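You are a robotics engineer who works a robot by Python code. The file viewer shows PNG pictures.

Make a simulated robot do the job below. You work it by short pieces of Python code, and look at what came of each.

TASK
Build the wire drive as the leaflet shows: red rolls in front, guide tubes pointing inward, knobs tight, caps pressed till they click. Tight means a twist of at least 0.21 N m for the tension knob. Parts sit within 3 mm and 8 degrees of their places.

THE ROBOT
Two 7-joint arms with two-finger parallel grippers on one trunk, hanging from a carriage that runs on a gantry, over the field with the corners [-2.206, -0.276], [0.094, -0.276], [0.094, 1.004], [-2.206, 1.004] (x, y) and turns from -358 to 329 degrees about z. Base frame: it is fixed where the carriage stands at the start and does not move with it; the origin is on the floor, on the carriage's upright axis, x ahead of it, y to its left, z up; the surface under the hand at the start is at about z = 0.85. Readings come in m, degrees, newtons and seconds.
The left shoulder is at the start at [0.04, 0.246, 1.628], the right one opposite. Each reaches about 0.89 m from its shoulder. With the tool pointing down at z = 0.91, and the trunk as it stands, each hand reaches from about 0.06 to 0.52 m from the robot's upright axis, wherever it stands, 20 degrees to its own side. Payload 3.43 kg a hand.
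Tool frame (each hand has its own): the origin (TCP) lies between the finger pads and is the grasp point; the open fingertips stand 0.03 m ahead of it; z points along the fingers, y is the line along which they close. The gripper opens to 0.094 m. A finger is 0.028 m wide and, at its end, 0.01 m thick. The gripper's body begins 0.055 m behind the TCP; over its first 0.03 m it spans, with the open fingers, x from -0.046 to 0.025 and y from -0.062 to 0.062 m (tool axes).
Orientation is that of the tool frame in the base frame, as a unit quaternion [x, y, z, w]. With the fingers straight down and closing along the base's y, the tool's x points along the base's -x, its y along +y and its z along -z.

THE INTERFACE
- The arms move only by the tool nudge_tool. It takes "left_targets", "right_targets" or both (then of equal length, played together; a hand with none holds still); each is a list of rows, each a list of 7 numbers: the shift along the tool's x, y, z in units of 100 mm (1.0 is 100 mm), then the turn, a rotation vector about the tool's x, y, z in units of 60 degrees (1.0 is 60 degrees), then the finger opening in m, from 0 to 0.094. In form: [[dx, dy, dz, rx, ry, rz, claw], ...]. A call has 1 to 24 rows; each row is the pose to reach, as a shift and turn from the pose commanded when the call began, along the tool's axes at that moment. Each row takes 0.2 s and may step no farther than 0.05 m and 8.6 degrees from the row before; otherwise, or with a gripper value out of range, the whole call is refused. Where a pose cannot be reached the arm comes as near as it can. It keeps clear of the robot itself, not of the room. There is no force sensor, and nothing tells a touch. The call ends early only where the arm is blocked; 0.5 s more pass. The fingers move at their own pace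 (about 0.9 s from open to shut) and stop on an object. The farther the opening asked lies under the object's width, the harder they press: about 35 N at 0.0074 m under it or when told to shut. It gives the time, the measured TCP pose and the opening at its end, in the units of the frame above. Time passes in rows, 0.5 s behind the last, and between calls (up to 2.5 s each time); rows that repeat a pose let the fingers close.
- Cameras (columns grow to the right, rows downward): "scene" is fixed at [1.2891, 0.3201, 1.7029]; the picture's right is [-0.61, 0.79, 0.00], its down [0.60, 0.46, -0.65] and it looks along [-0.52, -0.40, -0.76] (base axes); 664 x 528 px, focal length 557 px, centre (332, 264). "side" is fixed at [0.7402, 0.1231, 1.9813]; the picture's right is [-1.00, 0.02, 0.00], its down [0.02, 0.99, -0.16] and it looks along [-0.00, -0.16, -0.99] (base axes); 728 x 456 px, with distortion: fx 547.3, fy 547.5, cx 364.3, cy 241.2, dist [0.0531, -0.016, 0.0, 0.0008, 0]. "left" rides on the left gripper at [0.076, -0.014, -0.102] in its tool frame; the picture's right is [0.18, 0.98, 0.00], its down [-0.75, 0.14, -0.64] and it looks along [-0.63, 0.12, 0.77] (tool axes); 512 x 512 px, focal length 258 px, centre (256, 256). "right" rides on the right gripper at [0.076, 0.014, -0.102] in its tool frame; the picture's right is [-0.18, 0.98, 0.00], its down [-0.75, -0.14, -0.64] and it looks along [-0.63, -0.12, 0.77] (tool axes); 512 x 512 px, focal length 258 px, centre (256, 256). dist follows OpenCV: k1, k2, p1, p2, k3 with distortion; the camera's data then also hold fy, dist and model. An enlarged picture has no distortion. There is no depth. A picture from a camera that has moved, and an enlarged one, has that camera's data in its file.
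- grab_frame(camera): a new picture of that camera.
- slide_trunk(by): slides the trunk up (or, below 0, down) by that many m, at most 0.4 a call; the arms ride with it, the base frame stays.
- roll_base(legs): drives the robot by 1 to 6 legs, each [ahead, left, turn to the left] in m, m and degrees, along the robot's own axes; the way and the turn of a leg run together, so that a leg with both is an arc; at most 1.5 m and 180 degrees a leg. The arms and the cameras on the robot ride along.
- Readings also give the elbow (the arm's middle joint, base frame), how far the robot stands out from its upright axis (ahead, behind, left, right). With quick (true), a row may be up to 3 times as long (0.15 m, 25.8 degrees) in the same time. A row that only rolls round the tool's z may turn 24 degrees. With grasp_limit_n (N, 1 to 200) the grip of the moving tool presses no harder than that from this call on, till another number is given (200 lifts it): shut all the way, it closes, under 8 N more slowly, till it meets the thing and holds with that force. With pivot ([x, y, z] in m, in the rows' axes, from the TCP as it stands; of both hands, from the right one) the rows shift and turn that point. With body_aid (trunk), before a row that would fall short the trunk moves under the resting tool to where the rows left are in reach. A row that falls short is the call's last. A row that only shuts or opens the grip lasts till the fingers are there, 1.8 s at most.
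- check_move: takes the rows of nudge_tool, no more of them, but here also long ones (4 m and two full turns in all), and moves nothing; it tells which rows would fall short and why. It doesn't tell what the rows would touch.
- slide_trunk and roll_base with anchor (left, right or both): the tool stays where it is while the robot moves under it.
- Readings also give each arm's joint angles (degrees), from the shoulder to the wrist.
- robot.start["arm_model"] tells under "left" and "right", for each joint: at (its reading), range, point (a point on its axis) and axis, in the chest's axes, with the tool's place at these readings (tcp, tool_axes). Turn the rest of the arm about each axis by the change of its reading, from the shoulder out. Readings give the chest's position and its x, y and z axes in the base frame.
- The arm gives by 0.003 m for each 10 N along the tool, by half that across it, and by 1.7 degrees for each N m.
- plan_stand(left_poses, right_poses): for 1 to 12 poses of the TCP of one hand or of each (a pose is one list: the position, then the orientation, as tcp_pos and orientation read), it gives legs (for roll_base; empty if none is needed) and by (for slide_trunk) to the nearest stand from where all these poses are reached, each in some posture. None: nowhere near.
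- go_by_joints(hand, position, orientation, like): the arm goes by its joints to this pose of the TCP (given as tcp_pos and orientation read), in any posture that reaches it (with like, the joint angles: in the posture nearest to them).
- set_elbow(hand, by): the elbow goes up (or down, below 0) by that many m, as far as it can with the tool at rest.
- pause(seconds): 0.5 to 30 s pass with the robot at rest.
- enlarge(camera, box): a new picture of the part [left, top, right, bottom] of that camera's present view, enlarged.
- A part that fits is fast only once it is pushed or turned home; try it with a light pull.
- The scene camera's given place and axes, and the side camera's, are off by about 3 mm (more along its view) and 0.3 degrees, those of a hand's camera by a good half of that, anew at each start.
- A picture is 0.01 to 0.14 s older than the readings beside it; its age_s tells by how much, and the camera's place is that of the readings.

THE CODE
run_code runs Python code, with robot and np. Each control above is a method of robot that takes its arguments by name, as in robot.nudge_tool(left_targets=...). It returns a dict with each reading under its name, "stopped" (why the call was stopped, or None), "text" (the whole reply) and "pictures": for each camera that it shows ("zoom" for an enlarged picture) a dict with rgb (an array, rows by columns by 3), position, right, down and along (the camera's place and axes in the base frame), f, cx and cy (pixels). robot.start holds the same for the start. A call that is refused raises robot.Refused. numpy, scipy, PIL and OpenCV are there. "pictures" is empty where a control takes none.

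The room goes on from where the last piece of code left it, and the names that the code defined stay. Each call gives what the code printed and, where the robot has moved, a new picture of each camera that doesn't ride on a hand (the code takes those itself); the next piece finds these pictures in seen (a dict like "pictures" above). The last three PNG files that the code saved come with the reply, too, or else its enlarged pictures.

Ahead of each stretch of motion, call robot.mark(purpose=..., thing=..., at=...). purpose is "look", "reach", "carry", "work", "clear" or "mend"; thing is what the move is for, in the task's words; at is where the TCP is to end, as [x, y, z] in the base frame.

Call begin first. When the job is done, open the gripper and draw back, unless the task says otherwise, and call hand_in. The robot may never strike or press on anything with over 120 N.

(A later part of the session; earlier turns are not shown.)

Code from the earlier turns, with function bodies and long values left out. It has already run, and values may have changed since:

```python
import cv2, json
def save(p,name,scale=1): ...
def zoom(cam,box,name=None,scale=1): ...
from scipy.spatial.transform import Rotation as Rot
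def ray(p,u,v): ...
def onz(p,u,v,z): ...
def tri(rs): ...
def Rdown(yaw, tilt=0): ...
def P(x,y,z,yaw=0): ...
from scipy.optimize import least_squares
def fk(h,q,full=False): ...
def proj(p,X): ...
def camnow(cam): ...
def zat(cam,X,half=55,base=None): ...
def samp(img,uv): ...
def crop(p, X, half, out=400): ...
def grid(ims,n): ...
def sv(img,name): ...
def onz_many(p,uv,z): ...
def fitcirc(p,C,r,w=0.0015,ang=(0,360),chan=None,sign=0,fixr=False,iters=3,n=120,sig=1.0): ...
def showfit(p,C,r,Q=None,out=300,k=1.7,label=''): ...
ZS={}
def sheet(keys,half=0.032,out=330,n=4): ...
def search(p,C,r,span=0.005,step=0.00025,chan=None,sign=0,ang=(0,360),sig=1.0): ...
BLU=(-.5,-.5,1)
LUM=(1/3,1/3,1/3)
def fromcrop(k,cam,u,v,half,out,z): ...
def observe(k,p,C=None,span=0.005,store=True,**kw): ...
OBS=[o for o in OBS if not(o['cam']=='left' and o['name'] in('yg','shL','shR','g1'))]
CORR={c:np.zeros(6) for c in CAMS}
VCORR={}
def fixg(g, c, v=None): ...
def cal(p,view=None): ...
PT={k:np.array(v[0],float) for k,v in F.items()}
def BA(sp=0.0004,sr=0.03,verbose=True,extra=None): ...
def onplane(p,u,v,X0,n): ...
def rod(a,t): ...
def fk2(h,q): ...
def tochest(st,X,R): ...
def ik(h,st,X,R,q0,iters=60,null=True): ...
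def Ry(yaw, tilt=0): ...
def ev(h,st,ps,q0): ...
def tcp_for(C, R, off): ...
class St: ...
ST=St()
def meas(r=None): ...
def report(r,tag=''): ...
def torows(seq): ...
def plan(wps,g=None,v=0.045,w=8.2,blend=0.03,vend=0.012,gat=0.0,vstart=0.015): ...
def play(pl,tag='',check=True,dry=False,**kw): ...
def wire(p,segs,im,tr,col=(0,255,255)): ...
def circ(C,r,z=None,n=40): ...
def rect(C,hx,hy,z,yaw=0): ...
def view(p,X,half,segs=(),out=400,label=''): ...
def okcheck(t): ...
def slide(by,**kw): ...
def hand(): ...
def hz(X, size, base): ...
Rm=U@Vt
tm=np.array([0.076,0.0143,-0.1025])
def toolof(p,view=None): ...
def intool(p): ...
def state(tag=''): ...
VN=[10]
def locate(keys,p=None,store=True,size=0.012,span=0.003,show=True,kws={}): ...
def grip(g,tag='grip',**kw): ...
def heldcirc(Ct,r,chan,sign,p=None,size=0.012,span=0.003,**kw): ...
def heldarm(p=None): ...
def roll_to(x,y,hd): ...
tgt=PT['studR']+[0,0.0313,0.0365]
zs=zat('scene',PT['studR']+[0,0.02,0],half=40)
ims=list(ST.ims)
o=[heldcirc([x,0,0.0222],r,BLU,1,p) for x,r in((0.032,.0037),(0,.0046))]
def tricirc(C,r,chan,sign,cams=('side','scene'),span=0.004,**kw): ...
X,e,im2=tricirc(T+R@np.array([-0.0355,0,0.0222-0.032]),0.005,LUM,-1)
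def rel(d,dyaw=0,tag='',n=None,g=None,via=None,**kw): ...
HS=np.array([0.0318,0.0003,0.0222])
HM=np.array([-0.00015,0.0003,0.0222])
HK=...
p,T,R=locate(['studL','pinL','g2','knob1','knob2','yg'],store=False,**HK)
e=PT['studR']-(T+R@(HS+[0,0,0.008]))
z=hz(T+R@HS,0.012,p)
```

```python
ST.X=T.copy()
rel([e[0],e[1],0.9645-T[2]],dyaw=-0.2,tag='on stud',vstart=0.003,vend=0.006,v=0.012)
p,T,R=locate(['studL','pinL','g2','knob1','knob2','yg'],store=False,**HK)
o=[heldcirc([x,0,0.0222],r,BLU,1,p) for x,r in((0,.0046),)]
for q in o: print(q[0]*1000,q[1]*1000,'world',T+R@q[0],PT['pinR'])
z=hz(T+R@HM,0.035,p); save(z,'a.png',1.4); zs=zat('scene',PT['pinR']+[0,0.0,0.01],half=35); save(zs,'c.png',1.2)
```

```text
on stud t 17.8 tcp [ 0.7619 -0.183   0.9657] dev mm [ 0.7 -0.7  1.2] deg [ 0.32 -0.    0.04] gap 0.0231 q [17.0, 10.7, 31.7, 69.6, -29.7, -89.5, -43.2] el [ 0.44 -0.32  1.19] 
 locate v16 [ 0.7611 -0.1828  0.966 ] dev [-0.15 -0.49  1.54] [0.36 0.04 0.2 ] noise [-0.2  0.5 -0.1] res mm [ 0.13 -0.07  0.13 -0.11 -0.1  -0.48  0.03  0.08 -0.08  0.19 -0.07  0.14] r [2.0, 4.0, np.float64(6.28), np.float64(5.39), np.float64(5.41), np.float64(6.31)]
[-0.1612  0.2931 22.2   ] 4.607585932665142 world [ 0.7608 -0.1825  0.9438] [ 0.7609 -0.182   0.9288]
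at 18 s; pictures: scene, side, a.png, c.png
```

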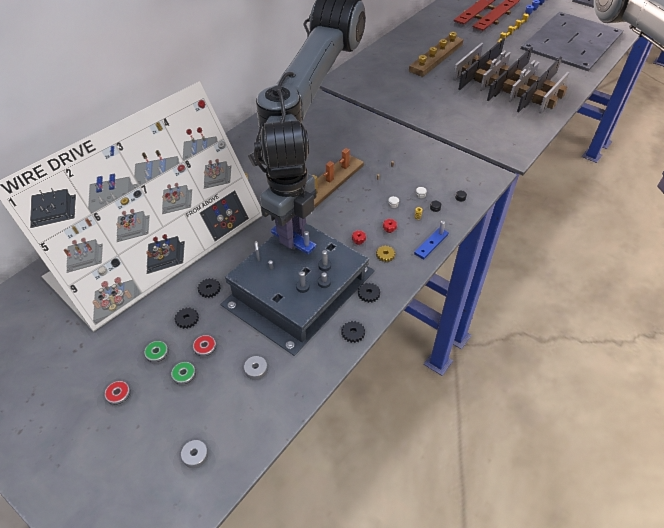

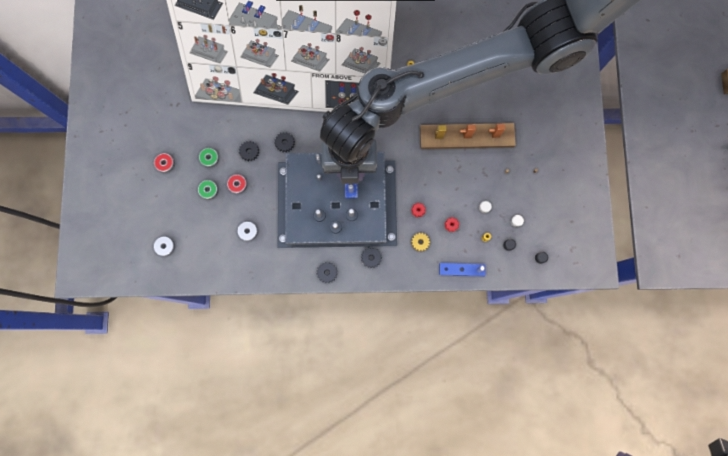

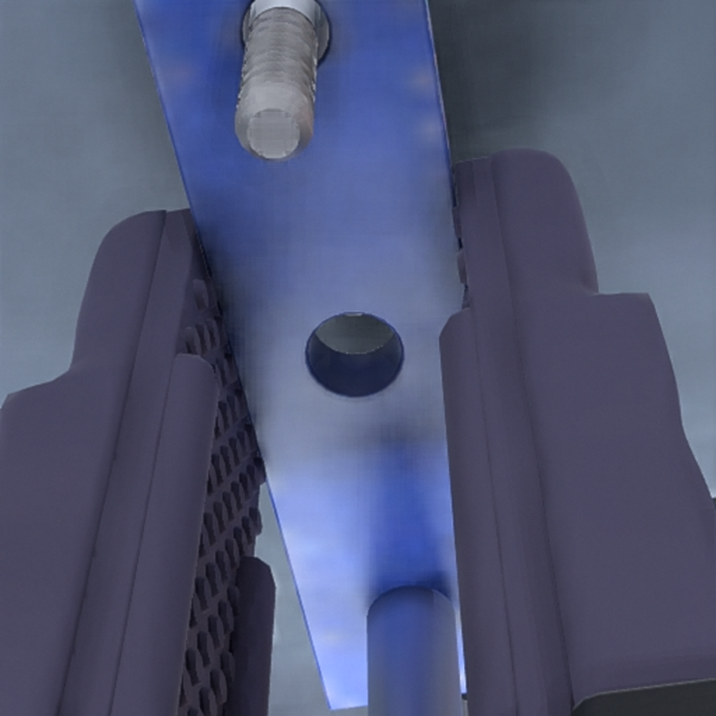

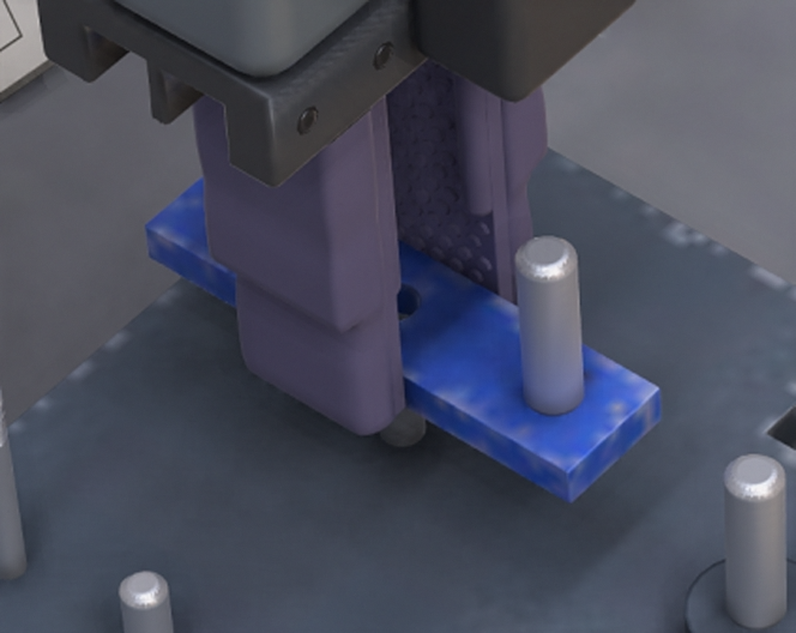

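```python
def locate(keys,p=None,store=False,size=0.012,span=0.003,kws=HK['kws'],quiet=False):
    p=p or hand(); VN[0]+=1; vw='v%d'%VN[0]; os_=[];ims=[]
    for k in keys:
        z=hz(PT[k],size,p); c=cal(z); uv=proj(c,PT[k])[0]; C=onz(z,*uv,PT[k][2])
        o,im=observe(k,z,C=C,span=span,store=False,**kws.get(k,{})); o['view']=vw; os_.append(o); ims.append(im)
    def res(t):
        r=[]
        for o in os_:
            g=fixg(o['g'],CORR['right'],t); d=(PT[o['name']]-g['position'])@g['along']
            r.append((proj(g,PT[o['name']])[0]-o['uv'])*d/g['f']/0.00007)
        return np.r_[np.concatenate(r),t[:3]/0.001,t[3:]/np.radians(0.05)]
    s=least_squares(res,np.zeros(6),x_scale=1e-3,loss='soft_l1',f_scale=2); VCORR[vw]=s.x
    T,R=toolof(p,vw); p['view']=vw
    print(' locate',vw,T,'dev',((T-ST.X)*1000).round(2),np.degrees(Rot.from_matrix(R@ST.R.T).as_rotvec()).round(2),'noise',(s.x[:3]*1000).round(1),np.degrees(s.x[3:]).round(2),'res mm',(s.fun[:-6]*0.07).round(2))
    if store: OBS.extend(os_)
    ST.ims=ims
    return p,T,R
ST.X=T.copy()
rel([0.0001,0.0004,0.9430-T[2]],tag='seat',vstart=0.004,vend=0.004,v=0.010)
p,T,R=locate(['studL','pinL','studR','pinR','knob1','knob2','yg'])
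zs=zat('scene',PT['pinR']+[0,0.0,0.0],half=35); save(zs,'c.png',1.2)
z=hz(T+R@HM,0.035,p); save(z,'a.png',1.4); sv(grid(ST.ims,7),'b.png')
```

```text
seat t 18.9 tcp [ 0.7619 -0.1818  0.9425] dev mm [ 0.7  0.6 -0.5] deg [0.08 0.08 0.12] gap 0.0231 q [17.1, 13.0, 28.6, 63.7, -29.8, -84.2, -40.9] el [ 0.45 -0.33  1.2 ] 
numpy/_core/fromnumeric.py:3860: RuntimeWarning: Mean of empty slice.
  return _methods._mean(a, axis=axis, dtype=dtype,
numpy/_core/_methods.py:144: RuntimeWarning: invalid value encountered in scalar divide
  ret = ret.dtype.type(ret / rcount)
 locate v17 [ 0.7616 -0.1822  0.9429] dev [ 0.45  0.21 -0.07] [-0.01  0.17  0.04] noise [-0.9 -0.3  0.2] [-0.1   0.07 -0.03] res mm [-0.   -0.03 -0.01  0.01  0.51  1.66 -0.1  -0.1  -0.19 -0.2   0.84  1.23 -0.07 -0.07]
at 19 s; pictures: scene, side, c.png, a.png, b.png
```

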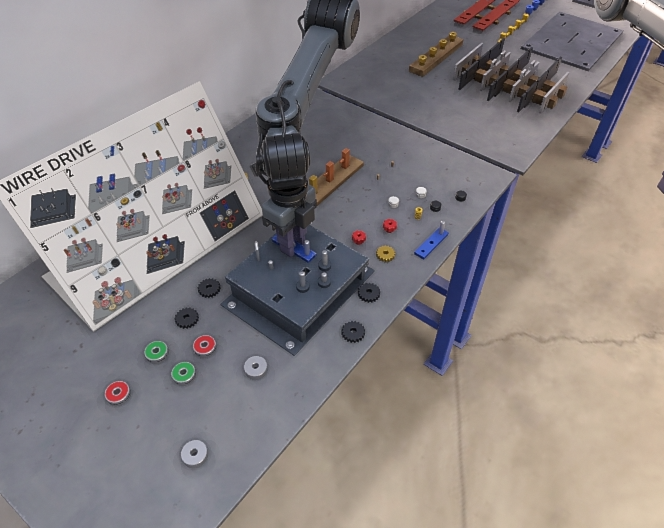

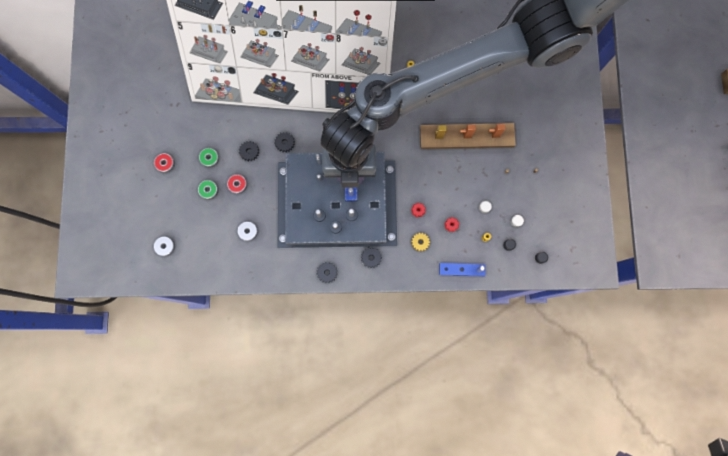

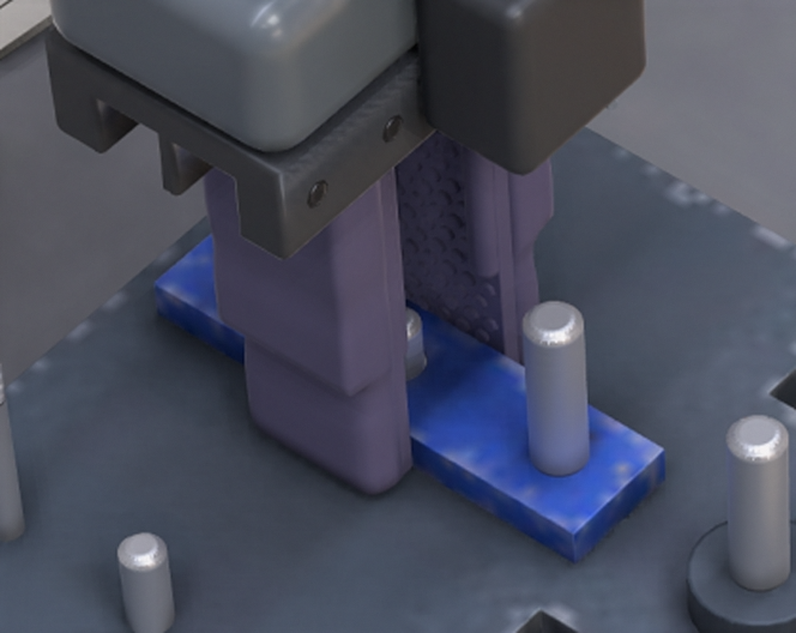

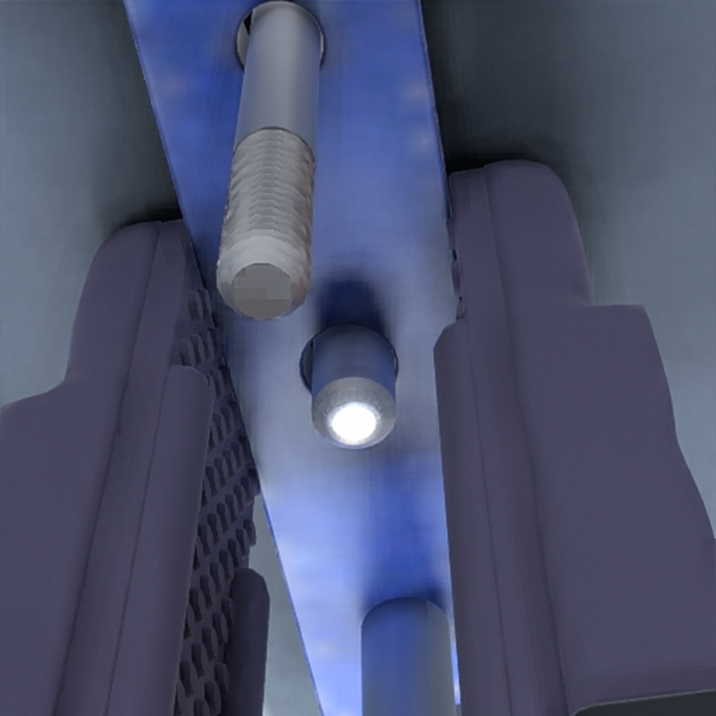

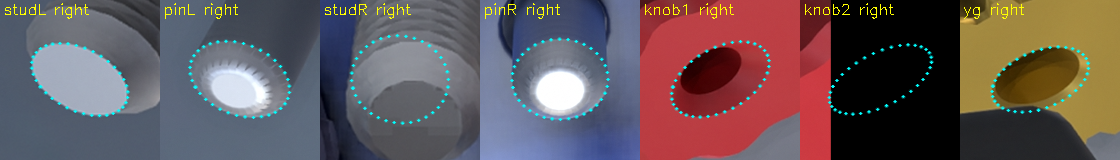

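```python
ST.X=T.copy()
robot.mark(purpose='clear',thing='first blue pressure arm',at=[0.761,-0.182,1.0])
grip(0.040)
d=PT['armA_s']-PT['armA_m']; aA=np.degrees(np.arctan2(d[1],d[0])); C=PT['armA_m']
robot.mark(purpose='reach',thing='second blue pressure arm',at=[C[0],C[1],0.882])
play(plan([(ST.X[0],ST.X[1],1.012,90),(C[0]+0.02,C[1]-0.015,0.985,aA+175),(C[0],C[1],0.925,aA+180)],blend=[0.022,0.04]),'over armA')
p,T,R=locate(['armA_s','armA_m']); save(p,'a.png',1.4); sv(grid(ST.ims,2),'b.png')
```

```text
grip t 19.6 tcp [ 0.7621 -0.183   0.9406] dev mm [ 0.5 -0.8 -2.3] deg [ 0.08 -0.08  0.12] gap 0.04 q [17.1, 13.0, 28.5, 63.7, -29.8, -84.1, -40.9] el [ 0.45 -0.33  1.2 ] 
over armA t 22.9 tcp [0.5374 0.0015 0.9244] dev mm [ 0.1  1.1 -0.6] deg [0.01 0.23 0.01] gap 0.0399 q [15.0, 5.4, -5.7, 70.4, -55.4, -81.6, -67.9] el [ 0.39 -0.3   1.18] 
 locate v18 [0.536  0.001  0.9259] dev [-1.28  0.63  0.9 ] [-0.04  0.36 -0.06] noise [-0.1 -1.2 -0.7] [-0.01 -0.    0.01] res mm [-0.02  0.02  0.02 -0.02]
at 23 s; pictures: scene, side, a.png, b.png
```

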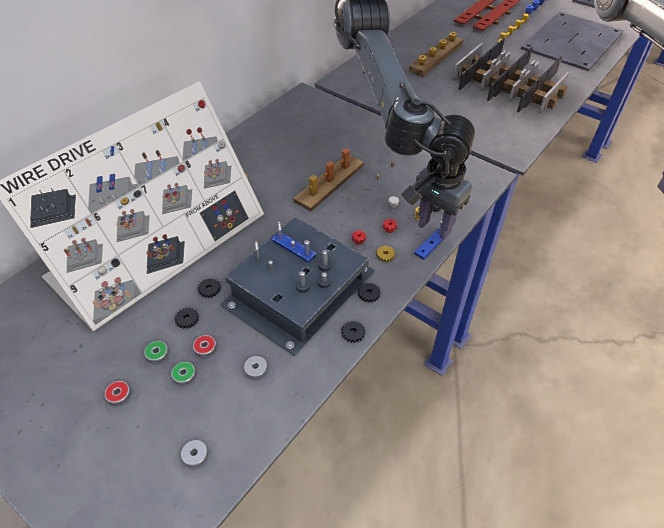

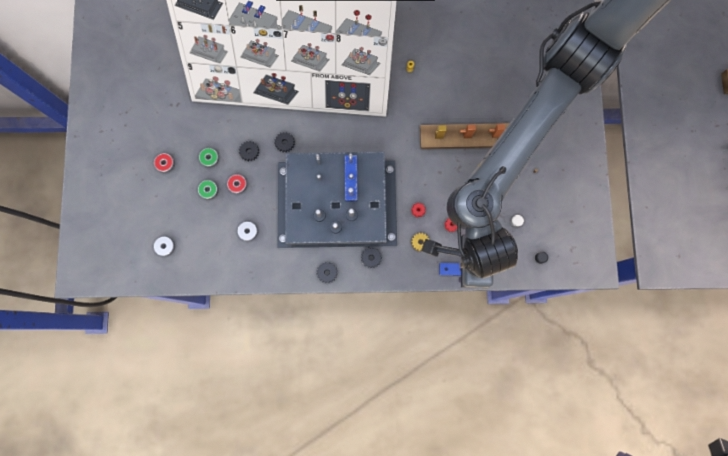

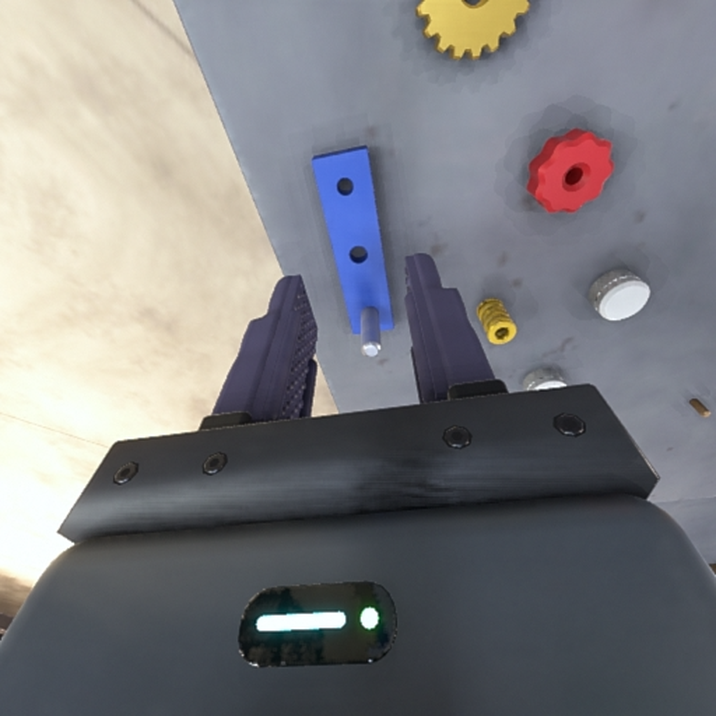

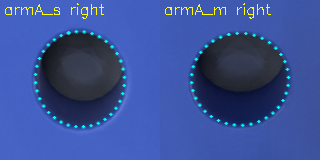

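```python
p,T,R=locate(['armA_s','armA_m','knob2','sp1'],store=True); BA(sp=0.0008,sr=0.04,verbose=False); T,R=toolof(p,p['view']); ST.X=T.copy()
print(CORR['right'][:3]*1000,np.degrees(CORR['right'][3:]),PT['studL'])
ZT=PT['armA_s'][2]-0.008; print(ZT); C=PT['armA_m']
play(plan([(C[0],C[1],ZT+0.0312,aA+180)],vend=0.006),'at armA')
p,T,R=locate(['armA_s','armA_m']); print('in tool',R.T@(PT['armA_s']-T)*1000,R.T@(PT['armA_m']-T)*1000)
assert abs((R.T@(PT['armA_m']-T))[2]-0.023)<0.002
ST.X=T.copy()
grip(0.016)
tgt=PT['studL']+[0,0.032,0.037]
robot.mark(purpose='carry',thing='second blue pressure arm',at=[tgt[0],tgt[1],0.943])
play(plan([(C[0],C[1],0.93,aA+180),(0.62,-0.05,1.0,150),(0.78,-0.16,1.012,95),(tgt[0],tgt[1],tgt[2],90)],blend=0.035),'over studL')
p=hand(); save(p,'a.png',1.4)
def heldarm(p):
    z=0.0228
    for it in range(2):
        out=[heldcirc([x,0,z],r,BLU,1,p) for x,r in((0.032,.0037),(0,.0046))]
        g=intool(p); k=0.03197/np.linalg.norm(out[0][0]-out[1][0]); Cs=[g['position']+(o[0]-g['position'])*k for o in out]; z=Cs[0][2]
    print(' held arm',[round(o[1]*1000,2) for o in out],[(c*1000).round(2) for c in Cs]); return Cs
HS,HM=heldarm(p)
```

```text
locate v19 [0.536  0.001  0.9258] dev [-1.3   0.61  0.85] [-0.04  0.35 -0.04] noise [-0.2 -1.2 -0.7] [-0.   -0.01  0.03] res mm [-0.03  0.03  0.01 -0.    0.02  0.01  0.01 -0.05]
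[ 0.773  -0.0646  0.6098] [ 0.0221 -0.1124 -0.1502] [ 0.8246 -0.2136  0.9626]
0.8505592188379865
at armA t 23.9 tcp [ 0.5368 -0.0015  0.8824] dev mm [-0.5 -2.1  0.6] deg [0.01 0.34 0.01] gap 0.0399 q [16.9, 9.4, -14.8, 62.7, -46.9, -71.5, -69.8] el [ 0.42 -0.3   1.19] 
 locate v20 [ 0.5361 -0.0005  0.8826] dev [-1.2  -1.16  0.82] [-0.04  0.41 -0.09] noise [-1.2 -0.3  0.6] [-0.    0.01  0.  ] res mm [0. 0. 0. 0.]
in tool [33.2521 -1.2728 23.7836] [ 1.3159 -1.2341 24.0181]
grip t 25.4 tcp [ 0.5366 -0.0017  0.8819] dev mm [ 0.5 -1.2 -0.7] deg [0.01 0.34 0.35] gap 0.0231 q [17.0, 9.5, -15.0, 62.6, -47.0, -71.4, -70.1] el [ 0.42 -0.3   1.19] 
over studL t 28.7 tcp [ 0.8264 -0.1805  0.9967] dev mm [ 1.8  1.1 -2.9] deg [ 0.16 -0.    0.08] gap 0.0231 q [27.4, 18.6, 29.3, 55.1, -30.7, -87.4, -43.5] el [ 0.5  -0.32  1.23] 
 held arm [np.float64(3.66), np.float64(4.56)] [array([33.2 ,  0.69, 24.01]), array([ 1.23,  0.66, 24.01])]
at 29 s; pictures: scene, side, a.png
```

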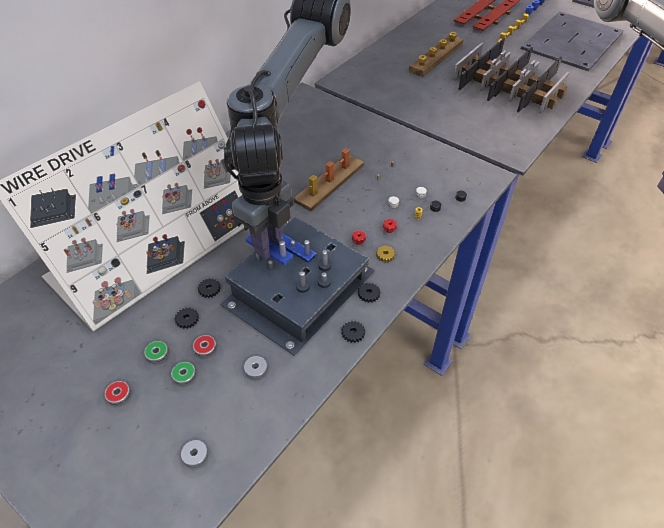

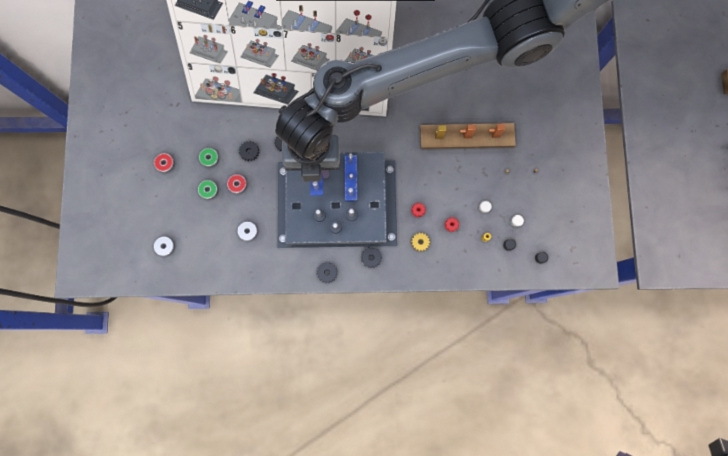

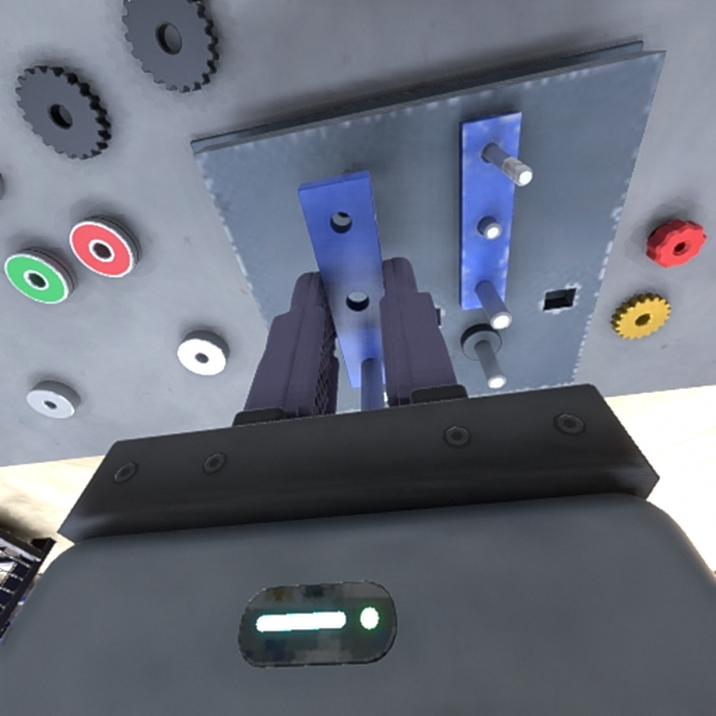

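```python
c_old=np.r_[np.array([0.28,0.21,1.2])/1000,np.radians([0.045,-0.068,-0.141])]
gm=dict(position=tm,right=Rm[:,0],down=Rm[:,1],along=Rm[:,2])
g0=fixg(gm,c_old); Pc=np.c_[g0['right'],g0['down'],g0['along']].T@(np.array([-0.00005,0.0003,0.03025])-g0['position'])
def extra(c,v,X):
    g=fixg(gm,c['right']); return (g['position']+np.c_[g['right'],g['down'],g['along']]@Pc-[0,0,0.030])/np.array([0.0001,0.0001,0.0002])
p,T,R=locate(['studR','pinR','shR','g1','g2','red2','grn2','grey2','knob1','yg'],store=True); ims=list(ST.ims)
BA(sp=0.0008,sr=0.04,extra=extra); T,R=toolof(p,p['view']); ST.X=T.copy()
HS,HM=heldarm(p)
e=PT['studL']-(T+R@(HS+[0,0,0.008])); print(T,e*1000,(PT['pinL']-(T+R@(HM+[0,0,0.008])))*1000,PT['studL'])
sv(grid(ims,5),'a.png')
```

```text
locate v21 [ 0.8262 -0.1802  0.9965] dev [ 1.6   1.47 -3.16] [ 0.15 -0.06  0.1 ] noise [0.7 0.2 0.7] [-0.06 -0.11  0.01] res mm [ 0.02  0.05  0.01  0.02 -0.01 -0.02 -0.01  0.03 -0.01 -0.05  0.05 -0.01 -0.    0.01 -0.04  0.02 -0.   -0.06 -0.01  0.01]
side [-1.1   2.77  2.34] [ 0.034  0.079 -0.065] +- [0.81 0.86 1.22] [0.042 0.038 0.06 ]
scene [ 0.53  1.09 -0.93] [0.122 0.027 0.031] +- [0.98 0.67 1.41] [0.026 0.044 0.05 ]
left [ 0.36  0.32 -1.66] [-0.131  0.128  0.101] +- [0.86 0.9  1.02] [0.097 0.096 0.082]
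right [0.13 0.36 0.99] [ 0.05  -0.098 -0.218] +- [0.16 0.19 0.17] [0.045 0.049 0.056]
 view left0 [-0.04  0.19  0.27] [ 0.022 -0.011  0.   ]
 view right0 [-0.41  0.22 -0.11] [-0.006  0.006  0.021]
 view v11 [ 0.93  1.37 -0.54] [ 0.008 -0.003  0.005]
 view v12 [-0.4  -0.03  0.19] [ 0.001  0.009 -0.008]
 view v13 [-0.41  0.06  0.23] [ 0.001  0.007 -0.014]
 view v14 [-0.53 -0.03 -0.2 ] [ 0.032  0.038 -0.007]
 view v19 [ 0.33 -1.47 -0.61] [-0.005 -0.006  0.015]
 view v2 [-0.03 -0.59  0.52] [-0.008 -0.    -0.001]
 view v21 [ 0.4  -0.31  0.44] [-0.029 -0.063  0.006]
rms mm 0.03 [('g4', 'left0', array([ 0.24, -0.01]))]
 held arm [np.float64(3.66), np.float64(4.56)] [array([32.82, -0.06, 24.05]), array([ 0.85, -0.05, 24.05])]
[ 0.8258 -0.1806  0.9963] [-1.0017 -0.3096 -1.7925] [ -0.9661  -0.3141 -35.4358] [ 0.8249 -0.2136  0.9623]
at 29 s; pictures: a.png
```

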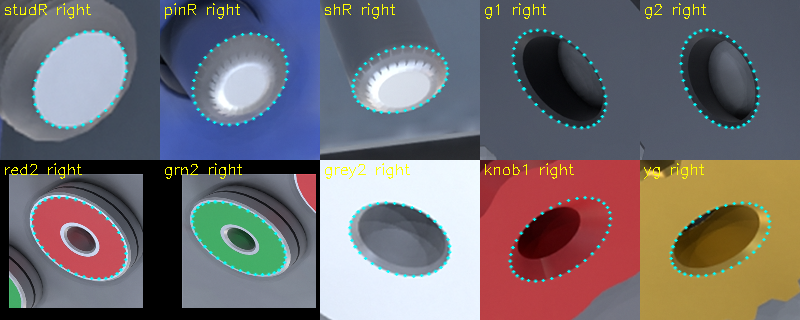

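```python
def rows(ps,g=None,tag='',**kw):
    """explicit rows: offsets (dx,dy,dz[,dyaw]) from the present aim"""
    pl=[(np.r_[ST.X+np.array(q[:3]),ST.yaw+(q[3] if len(q)>3 else 0),ST.tilt],ST.g if g is None else g) for q in ps]
    return play(pl,tag,**kw)
def insert(e,dz,first=0.0,dyaw=0,tag='insert',slow=0.003,v=0.011,**kw):
    zs=[first]; st=slow
    while zs[-1]<dz-1e-6:
        rem=dz-zs[-1]; s=min(st,max(rem/2,0.003),rem); zs.append(zs[-1]+s); st=min(v,st*1.5)
    return rows([(e[0],e[1],-z,dyaw) for z in zs],tag=tag,**kw)
insert(e,T[2]-0.967,tag='on stud')
p,T,R=locate(['studR','pinR','g1','g2','red2','grey2'])
o=heldcirc(HM,.0046,BLU,1,p); print(o[0]*1000,(PT['pinL']-(T+R@(HM+[0,0,0.008])))*1000)
z=hz(T+R@HM,0.04,p); save(z,'a.png',1.2)
```

```text
on stud t 30.6 tcp [ 0.8272 -0.1796  0.9727] dev mm [2.4 1.3 5.7] deg [-0.57  0.24  0.  ] gap 0.0231 q [28.0, 20.1, 26.0, 49.6, -28.5, -83.0, -43.6] el [ 0.51 -0.32  1.24] 
 locate v22 [ 0.8259 -0.181   0.9731] dev [ 1.14 -0.15  6.14] [-0.6   0.22 -0.07] noise [-0.2  0.9 -0.5] [-0.04  0.07  0.04] res mm [-0.02  0.01  0.01  0.02 -0.01  0.02 -0.04 -0.04  0.07 -0.02 -0.    0.01]
[ 0.1966 -0.1065 24.0476] [ -0.9729   0.583  -12.3064]
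at 31 s; pictures: scene, side, a.png
```

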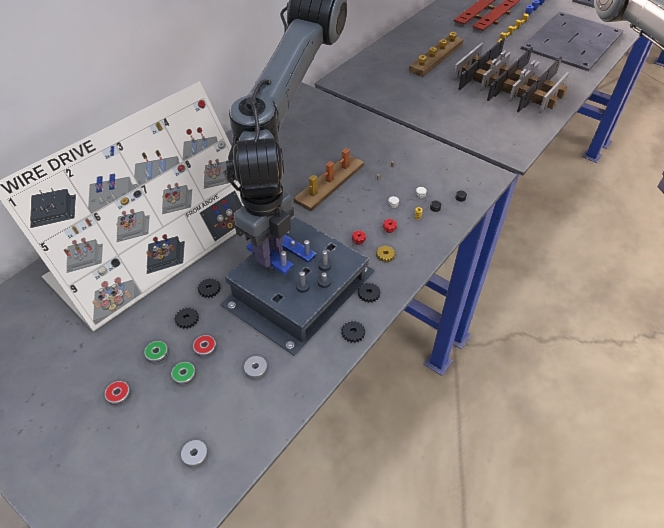

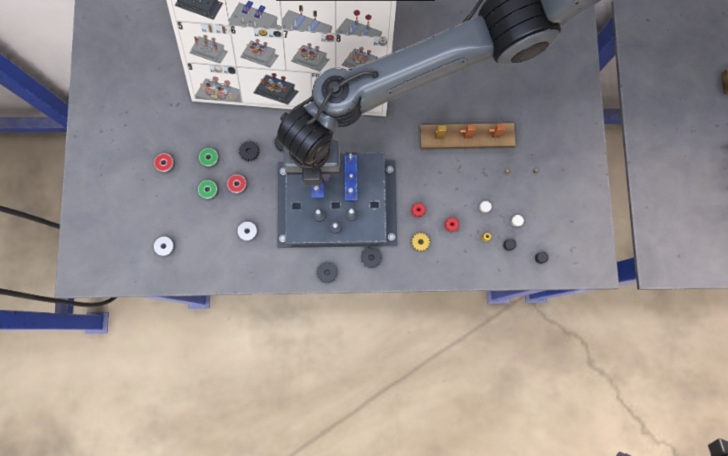

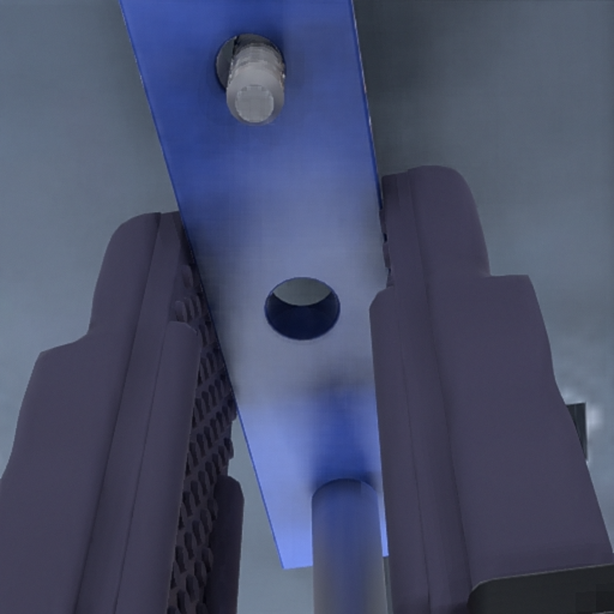

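```python
p,T,R=locate(['studR','pinR','g1','g2','red2','grey2'])
X,e,im2=tricirc(T+R@np.array([0.00085-0.0353,0,0.024-0.0315]),0.005,LUM,-1); print('pin shoulder',X,e,R.T@(X-T)*1000)
o=heldcirc(HM,.0046,BLU,1,p); print(o[0]*1000,o[1]*1000)
o=heldcirc(HS,.0037,BLU,1,p,ang=(-130,130)); print(o[0]*1000,o[1]*1000)
z=hz(T+R@HS,0.012,p); save(z,'a.png',1.2); zs=zat('scene',PT['pinL']+[0,0.0,0.02],half=35); save(zs,'c.png',1.2)
```

```text
locate v23 [ 0.8259 -0.181   0.9731] dev [ 1.14 -0.15  6.14] [-0.6   0.22 -0.07] noise [-0.2  0.9 -0.5] [-0.04  0.07  0.04] res mm [-0.02  0.01  0.01  0.02 -0.01  0.02 -0.05 -0.04  0.07 -0.02 -0.    0.01]
pin shoulder [ 0.8257 -0.1439  0.9798] 0.0010580398029953364 [-37.0676   0.2763  -7.037 ]
[ 0.1869 -0.1072 24.0476] 4.5497896433812235
[31.5612 -0.2055 24.0476] 3.8979150492532058
at 31 s; pictures: a.png, c.png
```

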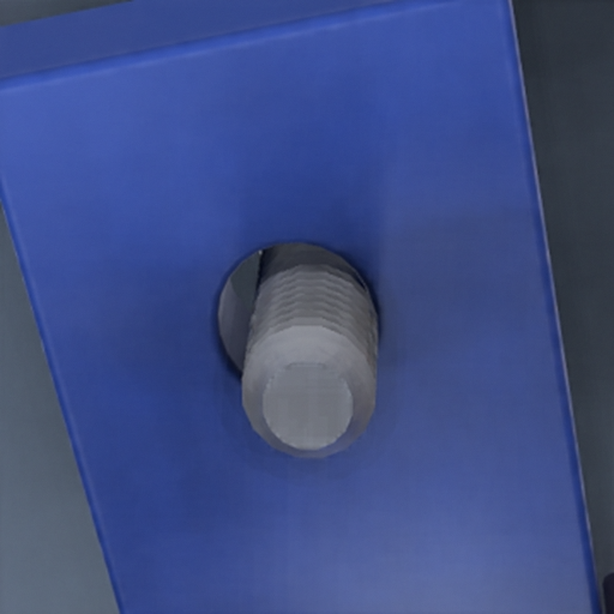

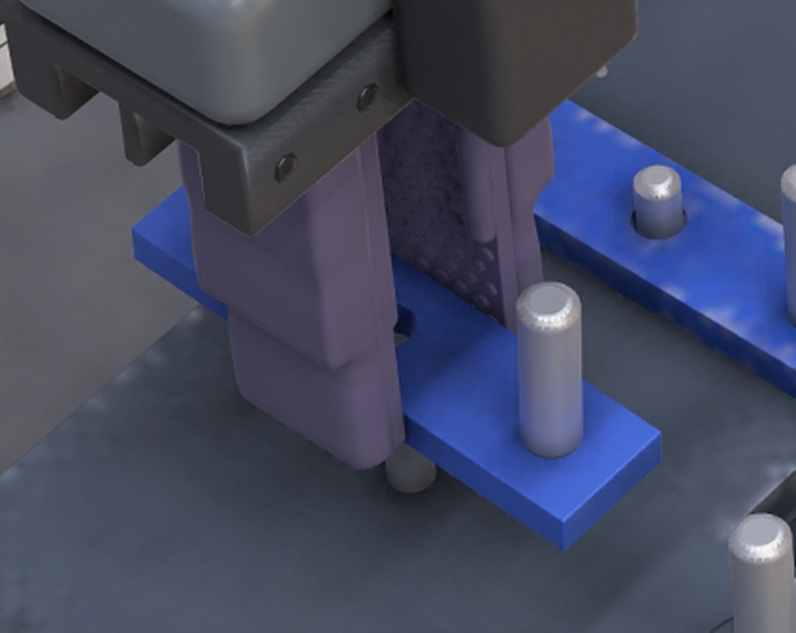

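```python
Xa,e,_=tricirc(PT['shR']+[0,-0.042,0],0.005,LUM,-1); print('seated pin',Xa,e,Xa-PT['pinR'])
zsc=cal(zat('scene',X,half=35)); c=search(zsc,X,0.005,0.004,chan=LUM,sign=-1); c,r2,e,Q=fitcirc(zsc,c,0.005,w=0.0005,chan=LUM,sign=-1,fixr=True); im1=showfit(zsc,c,r2,out=240)
rp=ray(zsc,*proj(zsc,c)[0])
om=heldcirc(HM,.0046,BLU,1,p); os_=heldcirc([0.0316,-0.0002,0.024],.00375,BLU,1,p,ang=(-100,100),fixr=True,span=0.001)
g=intool(p)
def dist(o,d,X): v=X-o; return v-d*(v@d)
def res(x):
    Rp=rod([0,1,0],x[3]); m=x[:3]; r=[]
    for C,off in((om[0],[0,0,0]),(os_[0],[0.032,0,0])):
        d=C-g['position'];d/=np.linalg.norm(d); r.append(dist(g['position'],d,m+Rp@off))
    r.append(dist(*rp,T+R@(m+Rp@[-0.0353,0,-0.0318])))
    return np.concatenate(r)*1000
s=least_squares(res,np.r_[HM,0],x_scale=1e-3); print(s.x[:3]*1000,np.degrees(s.x[3]),s.fun.round(2))
sv(np.hstack([im1,om[3],os_[3]]),'a.png')
Rp=rod([0,1,0],s.x[3]); print('s hole mid',T+R@(s.x[:3]+Rp@[0.032,0,0.004]),'m hole',T+R@(s.x[:3]+Rp@[0,0,0.004]),PT['studL'])
```

```text
seated pin [ 0.7617 -0.1464  0.9524] 8.58634122888155e-06 [0.0007 0.0352 0.0236]
[ 0.6766  0.0113 23.1061] 2.6223216974488257 [-0.06  0.01 -0.03  0.08 -0.02  0.02 -0.01  0.02 -0.01]
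s hole mid [ 0.8258 -0.2141  0.9478] m hole [ 0.8258 -0.1822  0.9461] [ 0.8249 -0.2136  0.9623]
at 31 s; pictures: a.png
```

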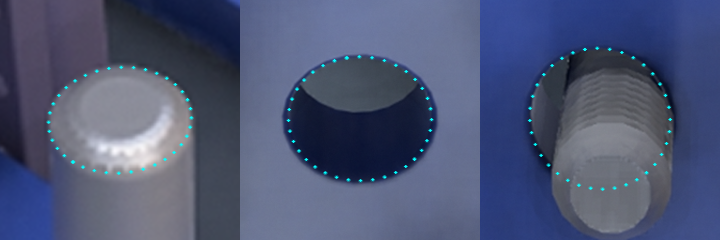

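```python
Ps=s.x[:3]+Rp@[0.032,0,0.004]; Pm=s.x[:3]+Rp@[0,0,0.004]; tl=np.degrees(s.x[3])
robot.mark(purpose='mend',thing='second blue pressure arm',at=[0.825,-0.181,0.965])
ST.X=ST.X+[0,0,0.0025]   # the free hand would rest about this much higher than its aim
Rn=Ry(90,tl); pl=[]
for z in(0.9478,0.9478,0.9455,0.9425,0.940):
    Xn=np.r_[PT['studL'][:2]+[-0.0003,0],z]-Rn@Ps; pl.append((np.r_[Xn,90,tl],ST.g))
print(pl[0][0][:3]-ST.X)
play(pl[:1]+pl[2:],'level')
p,T,R=locate(['studR','pinR','g1','g2','red2','grey2'])
om=heldcirc(HM,.0046,BLU,1,p); print(om[0]*1000, 's',T+R@Ps,'m',T+R@Pm,PT['pinL'])
z=hz(T+R@(HS+HM)/2,0.028,p); save(z,'a.png',1.3)
```

```text
[-0.0002 -0.0011  0.0054]
level t 31.8 tcp [ 0.8272 -0.183   0.9697] dev mm [ 2.6 -1.   2.6] deg [-0.43 -0.08 -0.  ] gap 0.0231 q [27.3, 19.5, 29.2, 50.3, -30.0, -81.7, -44.4] el [ 0.5  -0.32  1.23] 
 locate v24 [ 0.8259 -0.1824  0.9708] dev [ 1.3  -0.4   3.65] [-0.42  0.09 -0.02] noise [-0.2 -0.2 -0.2] [ 0.01 -0.01  0.04] res mm [-0.    0.    0.01 -0.02 -0.01  0.03  0.   -0.01  0.03 -0.01 -0.03  0.01]
[-0.8974 -0.2123 24.0476] s [ 0.8259 -0.2142  0.9439] m [ 0.8259 -0.1822  0.9437] [ 0.8249 -0.1816  0.9288]
at 32 s; pictures: scene, side, a.png
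```

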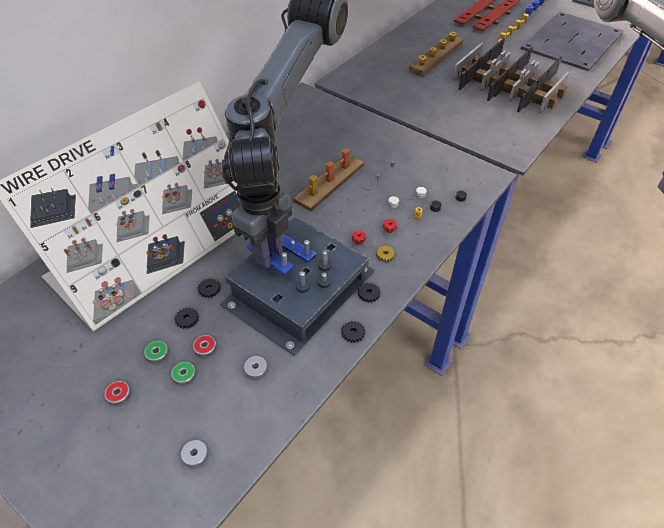

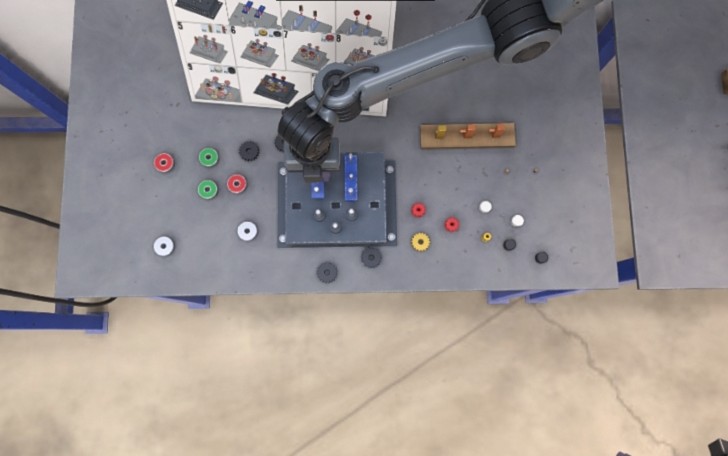

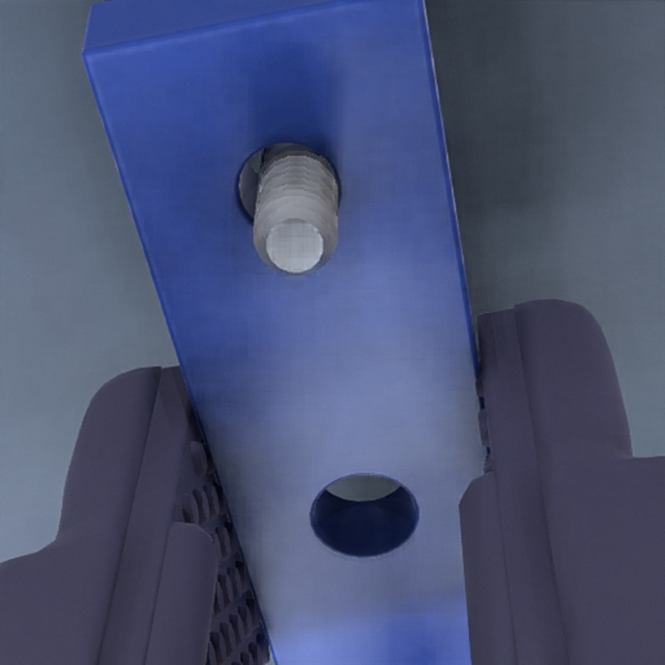

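```python
def fitarm(p,T,R,m0,pit0):
    Rp=rod([0,1,0],np.radians(pit0)); m=np.array(m0)
    for it in range(2):
        X=T+R@(m+Rp@[-0.0353,0,-0.0318])
        zsc=cal(zat('scene',X,half=35)); c=search(zsc,X,0.005,0.004,chan=LUM,sign=-1); c,r2,e,Q=fitcirc(zsc,c,0.005,w=0.0005,chan=LUM,sign=-1,fixr=True); im1=showfit(zsc,c,r2,out=240)
        rp=ray(zsc,*proj(zsc,c)[0])
        om=heldcirc(m,.0046,BLU,1,p); os_=heldcirc(m+Rp@[0.032,0,0],.00368,BLU,1,p,ang=(-100,100),fixr=True,span=0.002)
        g=intool(p)
        def res(x):
            Rp=rod([0,1,0],x[3]); m=x[:3]; r=[]
            for C,off in((om[0],[0,0,0]),(os_[0],[0.032,0,0])):
                d=C-g['position'];d/=np.linalg.norm(d); r.append(dist(g['position'],d,m+Rp@off))
            r.append(dist(*rp,T+R@(m+Rp@[-0.0353,0,-0.0318])))
            return np.concatenate(r)*1000
        s=least_squares(res,np.r_[m,0],x_scale=1e-3); m=s.x[:3]; Rp=rod([0,1,0],s.x[3])
    print(' arm m',m*1000,'pitch',np.degrees(s.x[3]),s.fun.round(2)); sv(np.hstack([im1,om[3],os_[3]]),'b.png')
    return m,np.degrees(s.x[3])
m,pit=fitarm(p,T,R,[0.0,0,0.0225],5)
Rp=rod([0,1,0],np.radians(pit)); print('s bottom',T+R@(m+Rp@[0.032,0,0.008]),'m bottom',T+R@(m+Rp@[0,0,0.008]),PT['studL'])
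zs=cal(zat('scene',PT['pinL']+[0,0.0,0.02],half=35)); save(zs,'c.png',1.2)
z=cal(ZS['studL','scene']); sv(view(z,PT['studL']-[0,0,0.02],0.03,[circ(PT['studL'],0.003,PT['studL'][2]-h) for h in(0.018,0.05)],700),'a.png')
```

```text
arm m [ 1.048   0.2175 20.684 ] pitch 9.946046452220607 [-0.04  0.01 -0.02  0.1  -0.08  0.03 -0.08  0.06  0.01]
s bottom [ 0.8257 -0.2154  0.9464] m bottom [ 0.8257 -0.1837  0.9421] [ 0.8249 -0.2136  0.9623]
at 32 s; pictures: b.png, c.png, a.png
```

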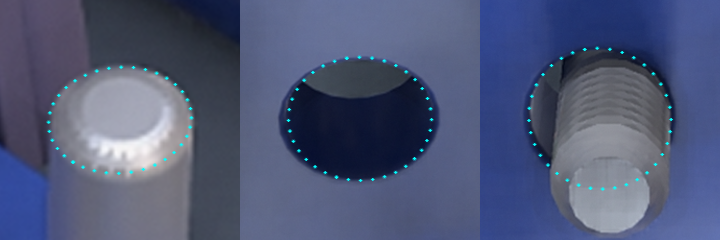

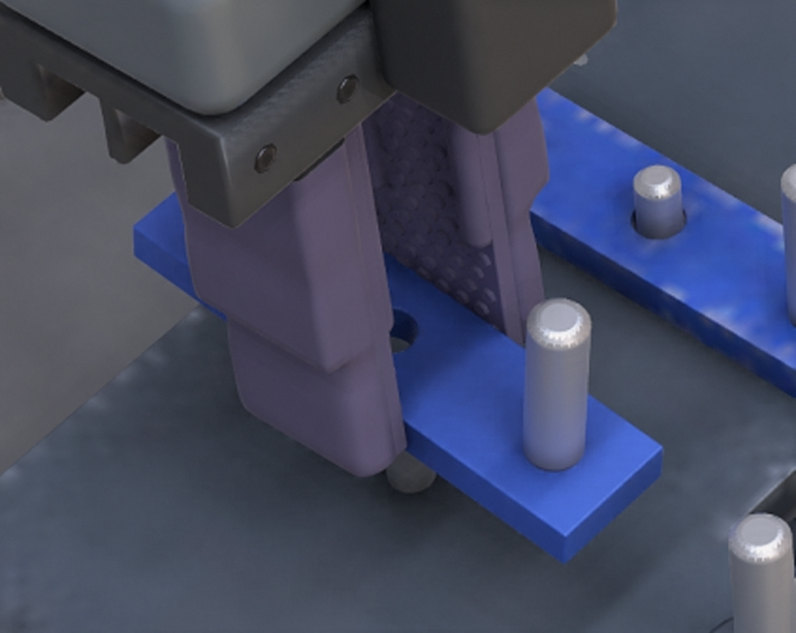

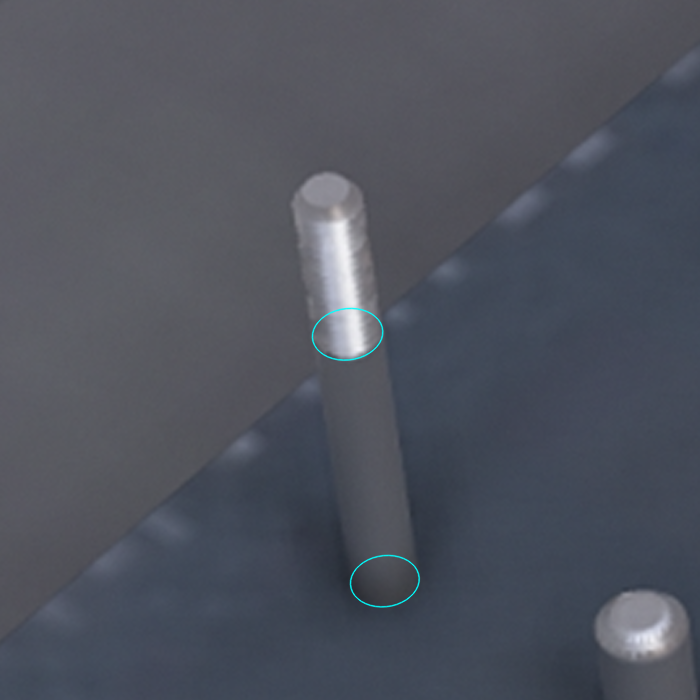

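```python
def seg(a,b,n=25): return np.linspace(a,b,n)
def arc(C,r,a0=0,a1=360,n=40):
    a=np.radians(np.linspace(a0,a1,n)); return np.array(C)+r*np.c_[np.cos(a),np.sin(a),0*a]
def fitedges(items,pose,x0,ws=(0.0015,0.0008,0.0005,0.0004),prior=None,sig=1.0):
    """items: (picture,[curves in the part's frame or (curve,chan)]); pose(x)->(t,R)"""
    x=np.array(x0,float); imgs=[cv2.GaussianBlur(p['rgb'].astype(np.float32),(0,0),sig) for p,_ in items]
    for w in ws:
        t,Rr=pose(x); data=[]
        for (p,cs),img in zip(items,imgs):
            Hh_,W=img.shape[:2]
            for c in cs:
                ch=None
                if isinstance(c,tuple): c,ch=c
                X=c@Rr.T+t; uv=proj(p,X); tg=np.gradient(uv,axis=0); tg/=np.linalg.norm(tg,axis=1)[:,None]; nn=np.c_[-tg[:,1],tg[:,0]]
                k=p['f']/((X-p['position'])@p['along']); s=np.linspace(-w,w,41)
                I=samp(img,uv[:,None]+nn[:,None]*(s[None]*k[:,None])[...,None]); Gd=np.gradient(I,axis=1)
                g=np.linalg.norm(Gd,axis=2) if ch is None else abs(Gd@np.array(ch,float))
                kk=g[:,1:-1].argmax(1)+1; gm=g[np.arange(len(X)),kk]
                wt=np.clip(g-0.6*gm[:,None],0,None)*(abs(np.arange(41)[None]-kk[:,None])<=8); ss=(wt*s).sum(1)/np.maximum(wt.sum(1),1e-9)
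                ok=(gm>0.3*np.median(gm))&(uv[:,0]>3)&(uv[:,0]<W-3)&(uv[:,1]>3)&(uv[:,1]<Hh_-3)
                if ok.any(): data.append((p,c[ok],(uv+nn*(ss*k)[:,None])[ok],nn[ok],k[ok]))
        def res(x):
            t,Rr=pose(x); r=[((proj(p,c@Rr.T+t)-q)*nn).sum(1)/k*1000 for p,c,q,nn,k in data]
            if prior is not None: r.append((x-np.array(x0))/np.array(prior)*0.1)
            return np.concatenate(r)
        o=least_squares(res,x,loss='cauchy',f_scale=max(0.08,w*200),x_scale=1e-3); x=o.x
    return x,float(np.median(abs(o.fun)))
def showedges(items,pose,x,X,half,out=600):
    t,Rr=pose(x); ims=[]
    for p,cs in items:
        d=(np.array(X)-p['position'])@p['along']; im,(u0,v0,s)=crop(p,np.array(X),half*p['f']/d,out); im=im.copy()
        for c in cs:
            if isinstance(c,tuple): c=c[0]
            for q in ((proj(p,c@Rr.T+t)-[u0,v0])*s-0.5)[::2]: cv2.circle(im,(int(round(q[0]*16)),int(round(q[1]*16))),14,(255,255,0),-1,cv2.LINE_AA,4)
        ims.append(im)
    return np.hstack(ims)
def armfit(p,T,R,x0):
    zh=cal(hz(T+R@[0.02,0,0.021],0.034,p),p['view']); zs=cal(zat('scene',T+R@[0,0,0.02],half=38))
    pose=lambda x:(T+R@x[:3],R@rod([0,1,0],x[3])@rod([0,0,1],x[4]))
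    a,b,w=0.0448,-0.0482,0.012
    items=[(zh,[seg([a,-w,0],[a,w,0]),seg([a,-w,0],[0.018,-w,0]),seg([a,w,0],[0.018,w,0]),arc([0,0,0],0.0046),arc([0.032,0,0],0.00367,-110,60)]),
           (zs,[seg([b,-w,0],[b,w,0]),seg([b,-w,0.008],[b,w,0.008]),seg([b,-w,0],[-0.018,-w,0]),seg([b,-w,0.008],[-0.018,-w,0.008]),seg([a,-w,0],[0.03,-w,0]),seg([a,-w,0.008],[0.03,-w,0.008]),seg([a,-w,0],[a,-0.003,0]),arc([-0.0353,0,-0.0318],0.005)])]
    x,e=fitedges(items,pose,x0); t,Rr=pose(x)
    print(' arm in tool',x[:3]*1000,np.degrees(x[3:]),'res',e,'\n s top',t+Rr@[0.032,0,0],'s bottom',t+Rr@[0.032,0,0.008],'m bottom',t+Rr@[0,0,0.008])
    sv(showedges(items,pose,x,t+Rr@[0.005,0,0],0.055,650),'a.png'); return x
print(R@[0,1,0])
xa=armfit(p,T,R,np.r_[m,np.radians(8),0])
```

```text
[-1.      0.0003  0.0016]
 arm in tool [ 0.2282  0.1548 21.7294] [8.5415 0.0951] res 0.09479259716882901 
 s top [ 0.8257 -0.2136  0.9526] s bottom [ 0.8257 -0.2144  0.9446] m bottom [ 0.8257 -0.1826  0.9411]
at 32 s; pictures: a.png
```

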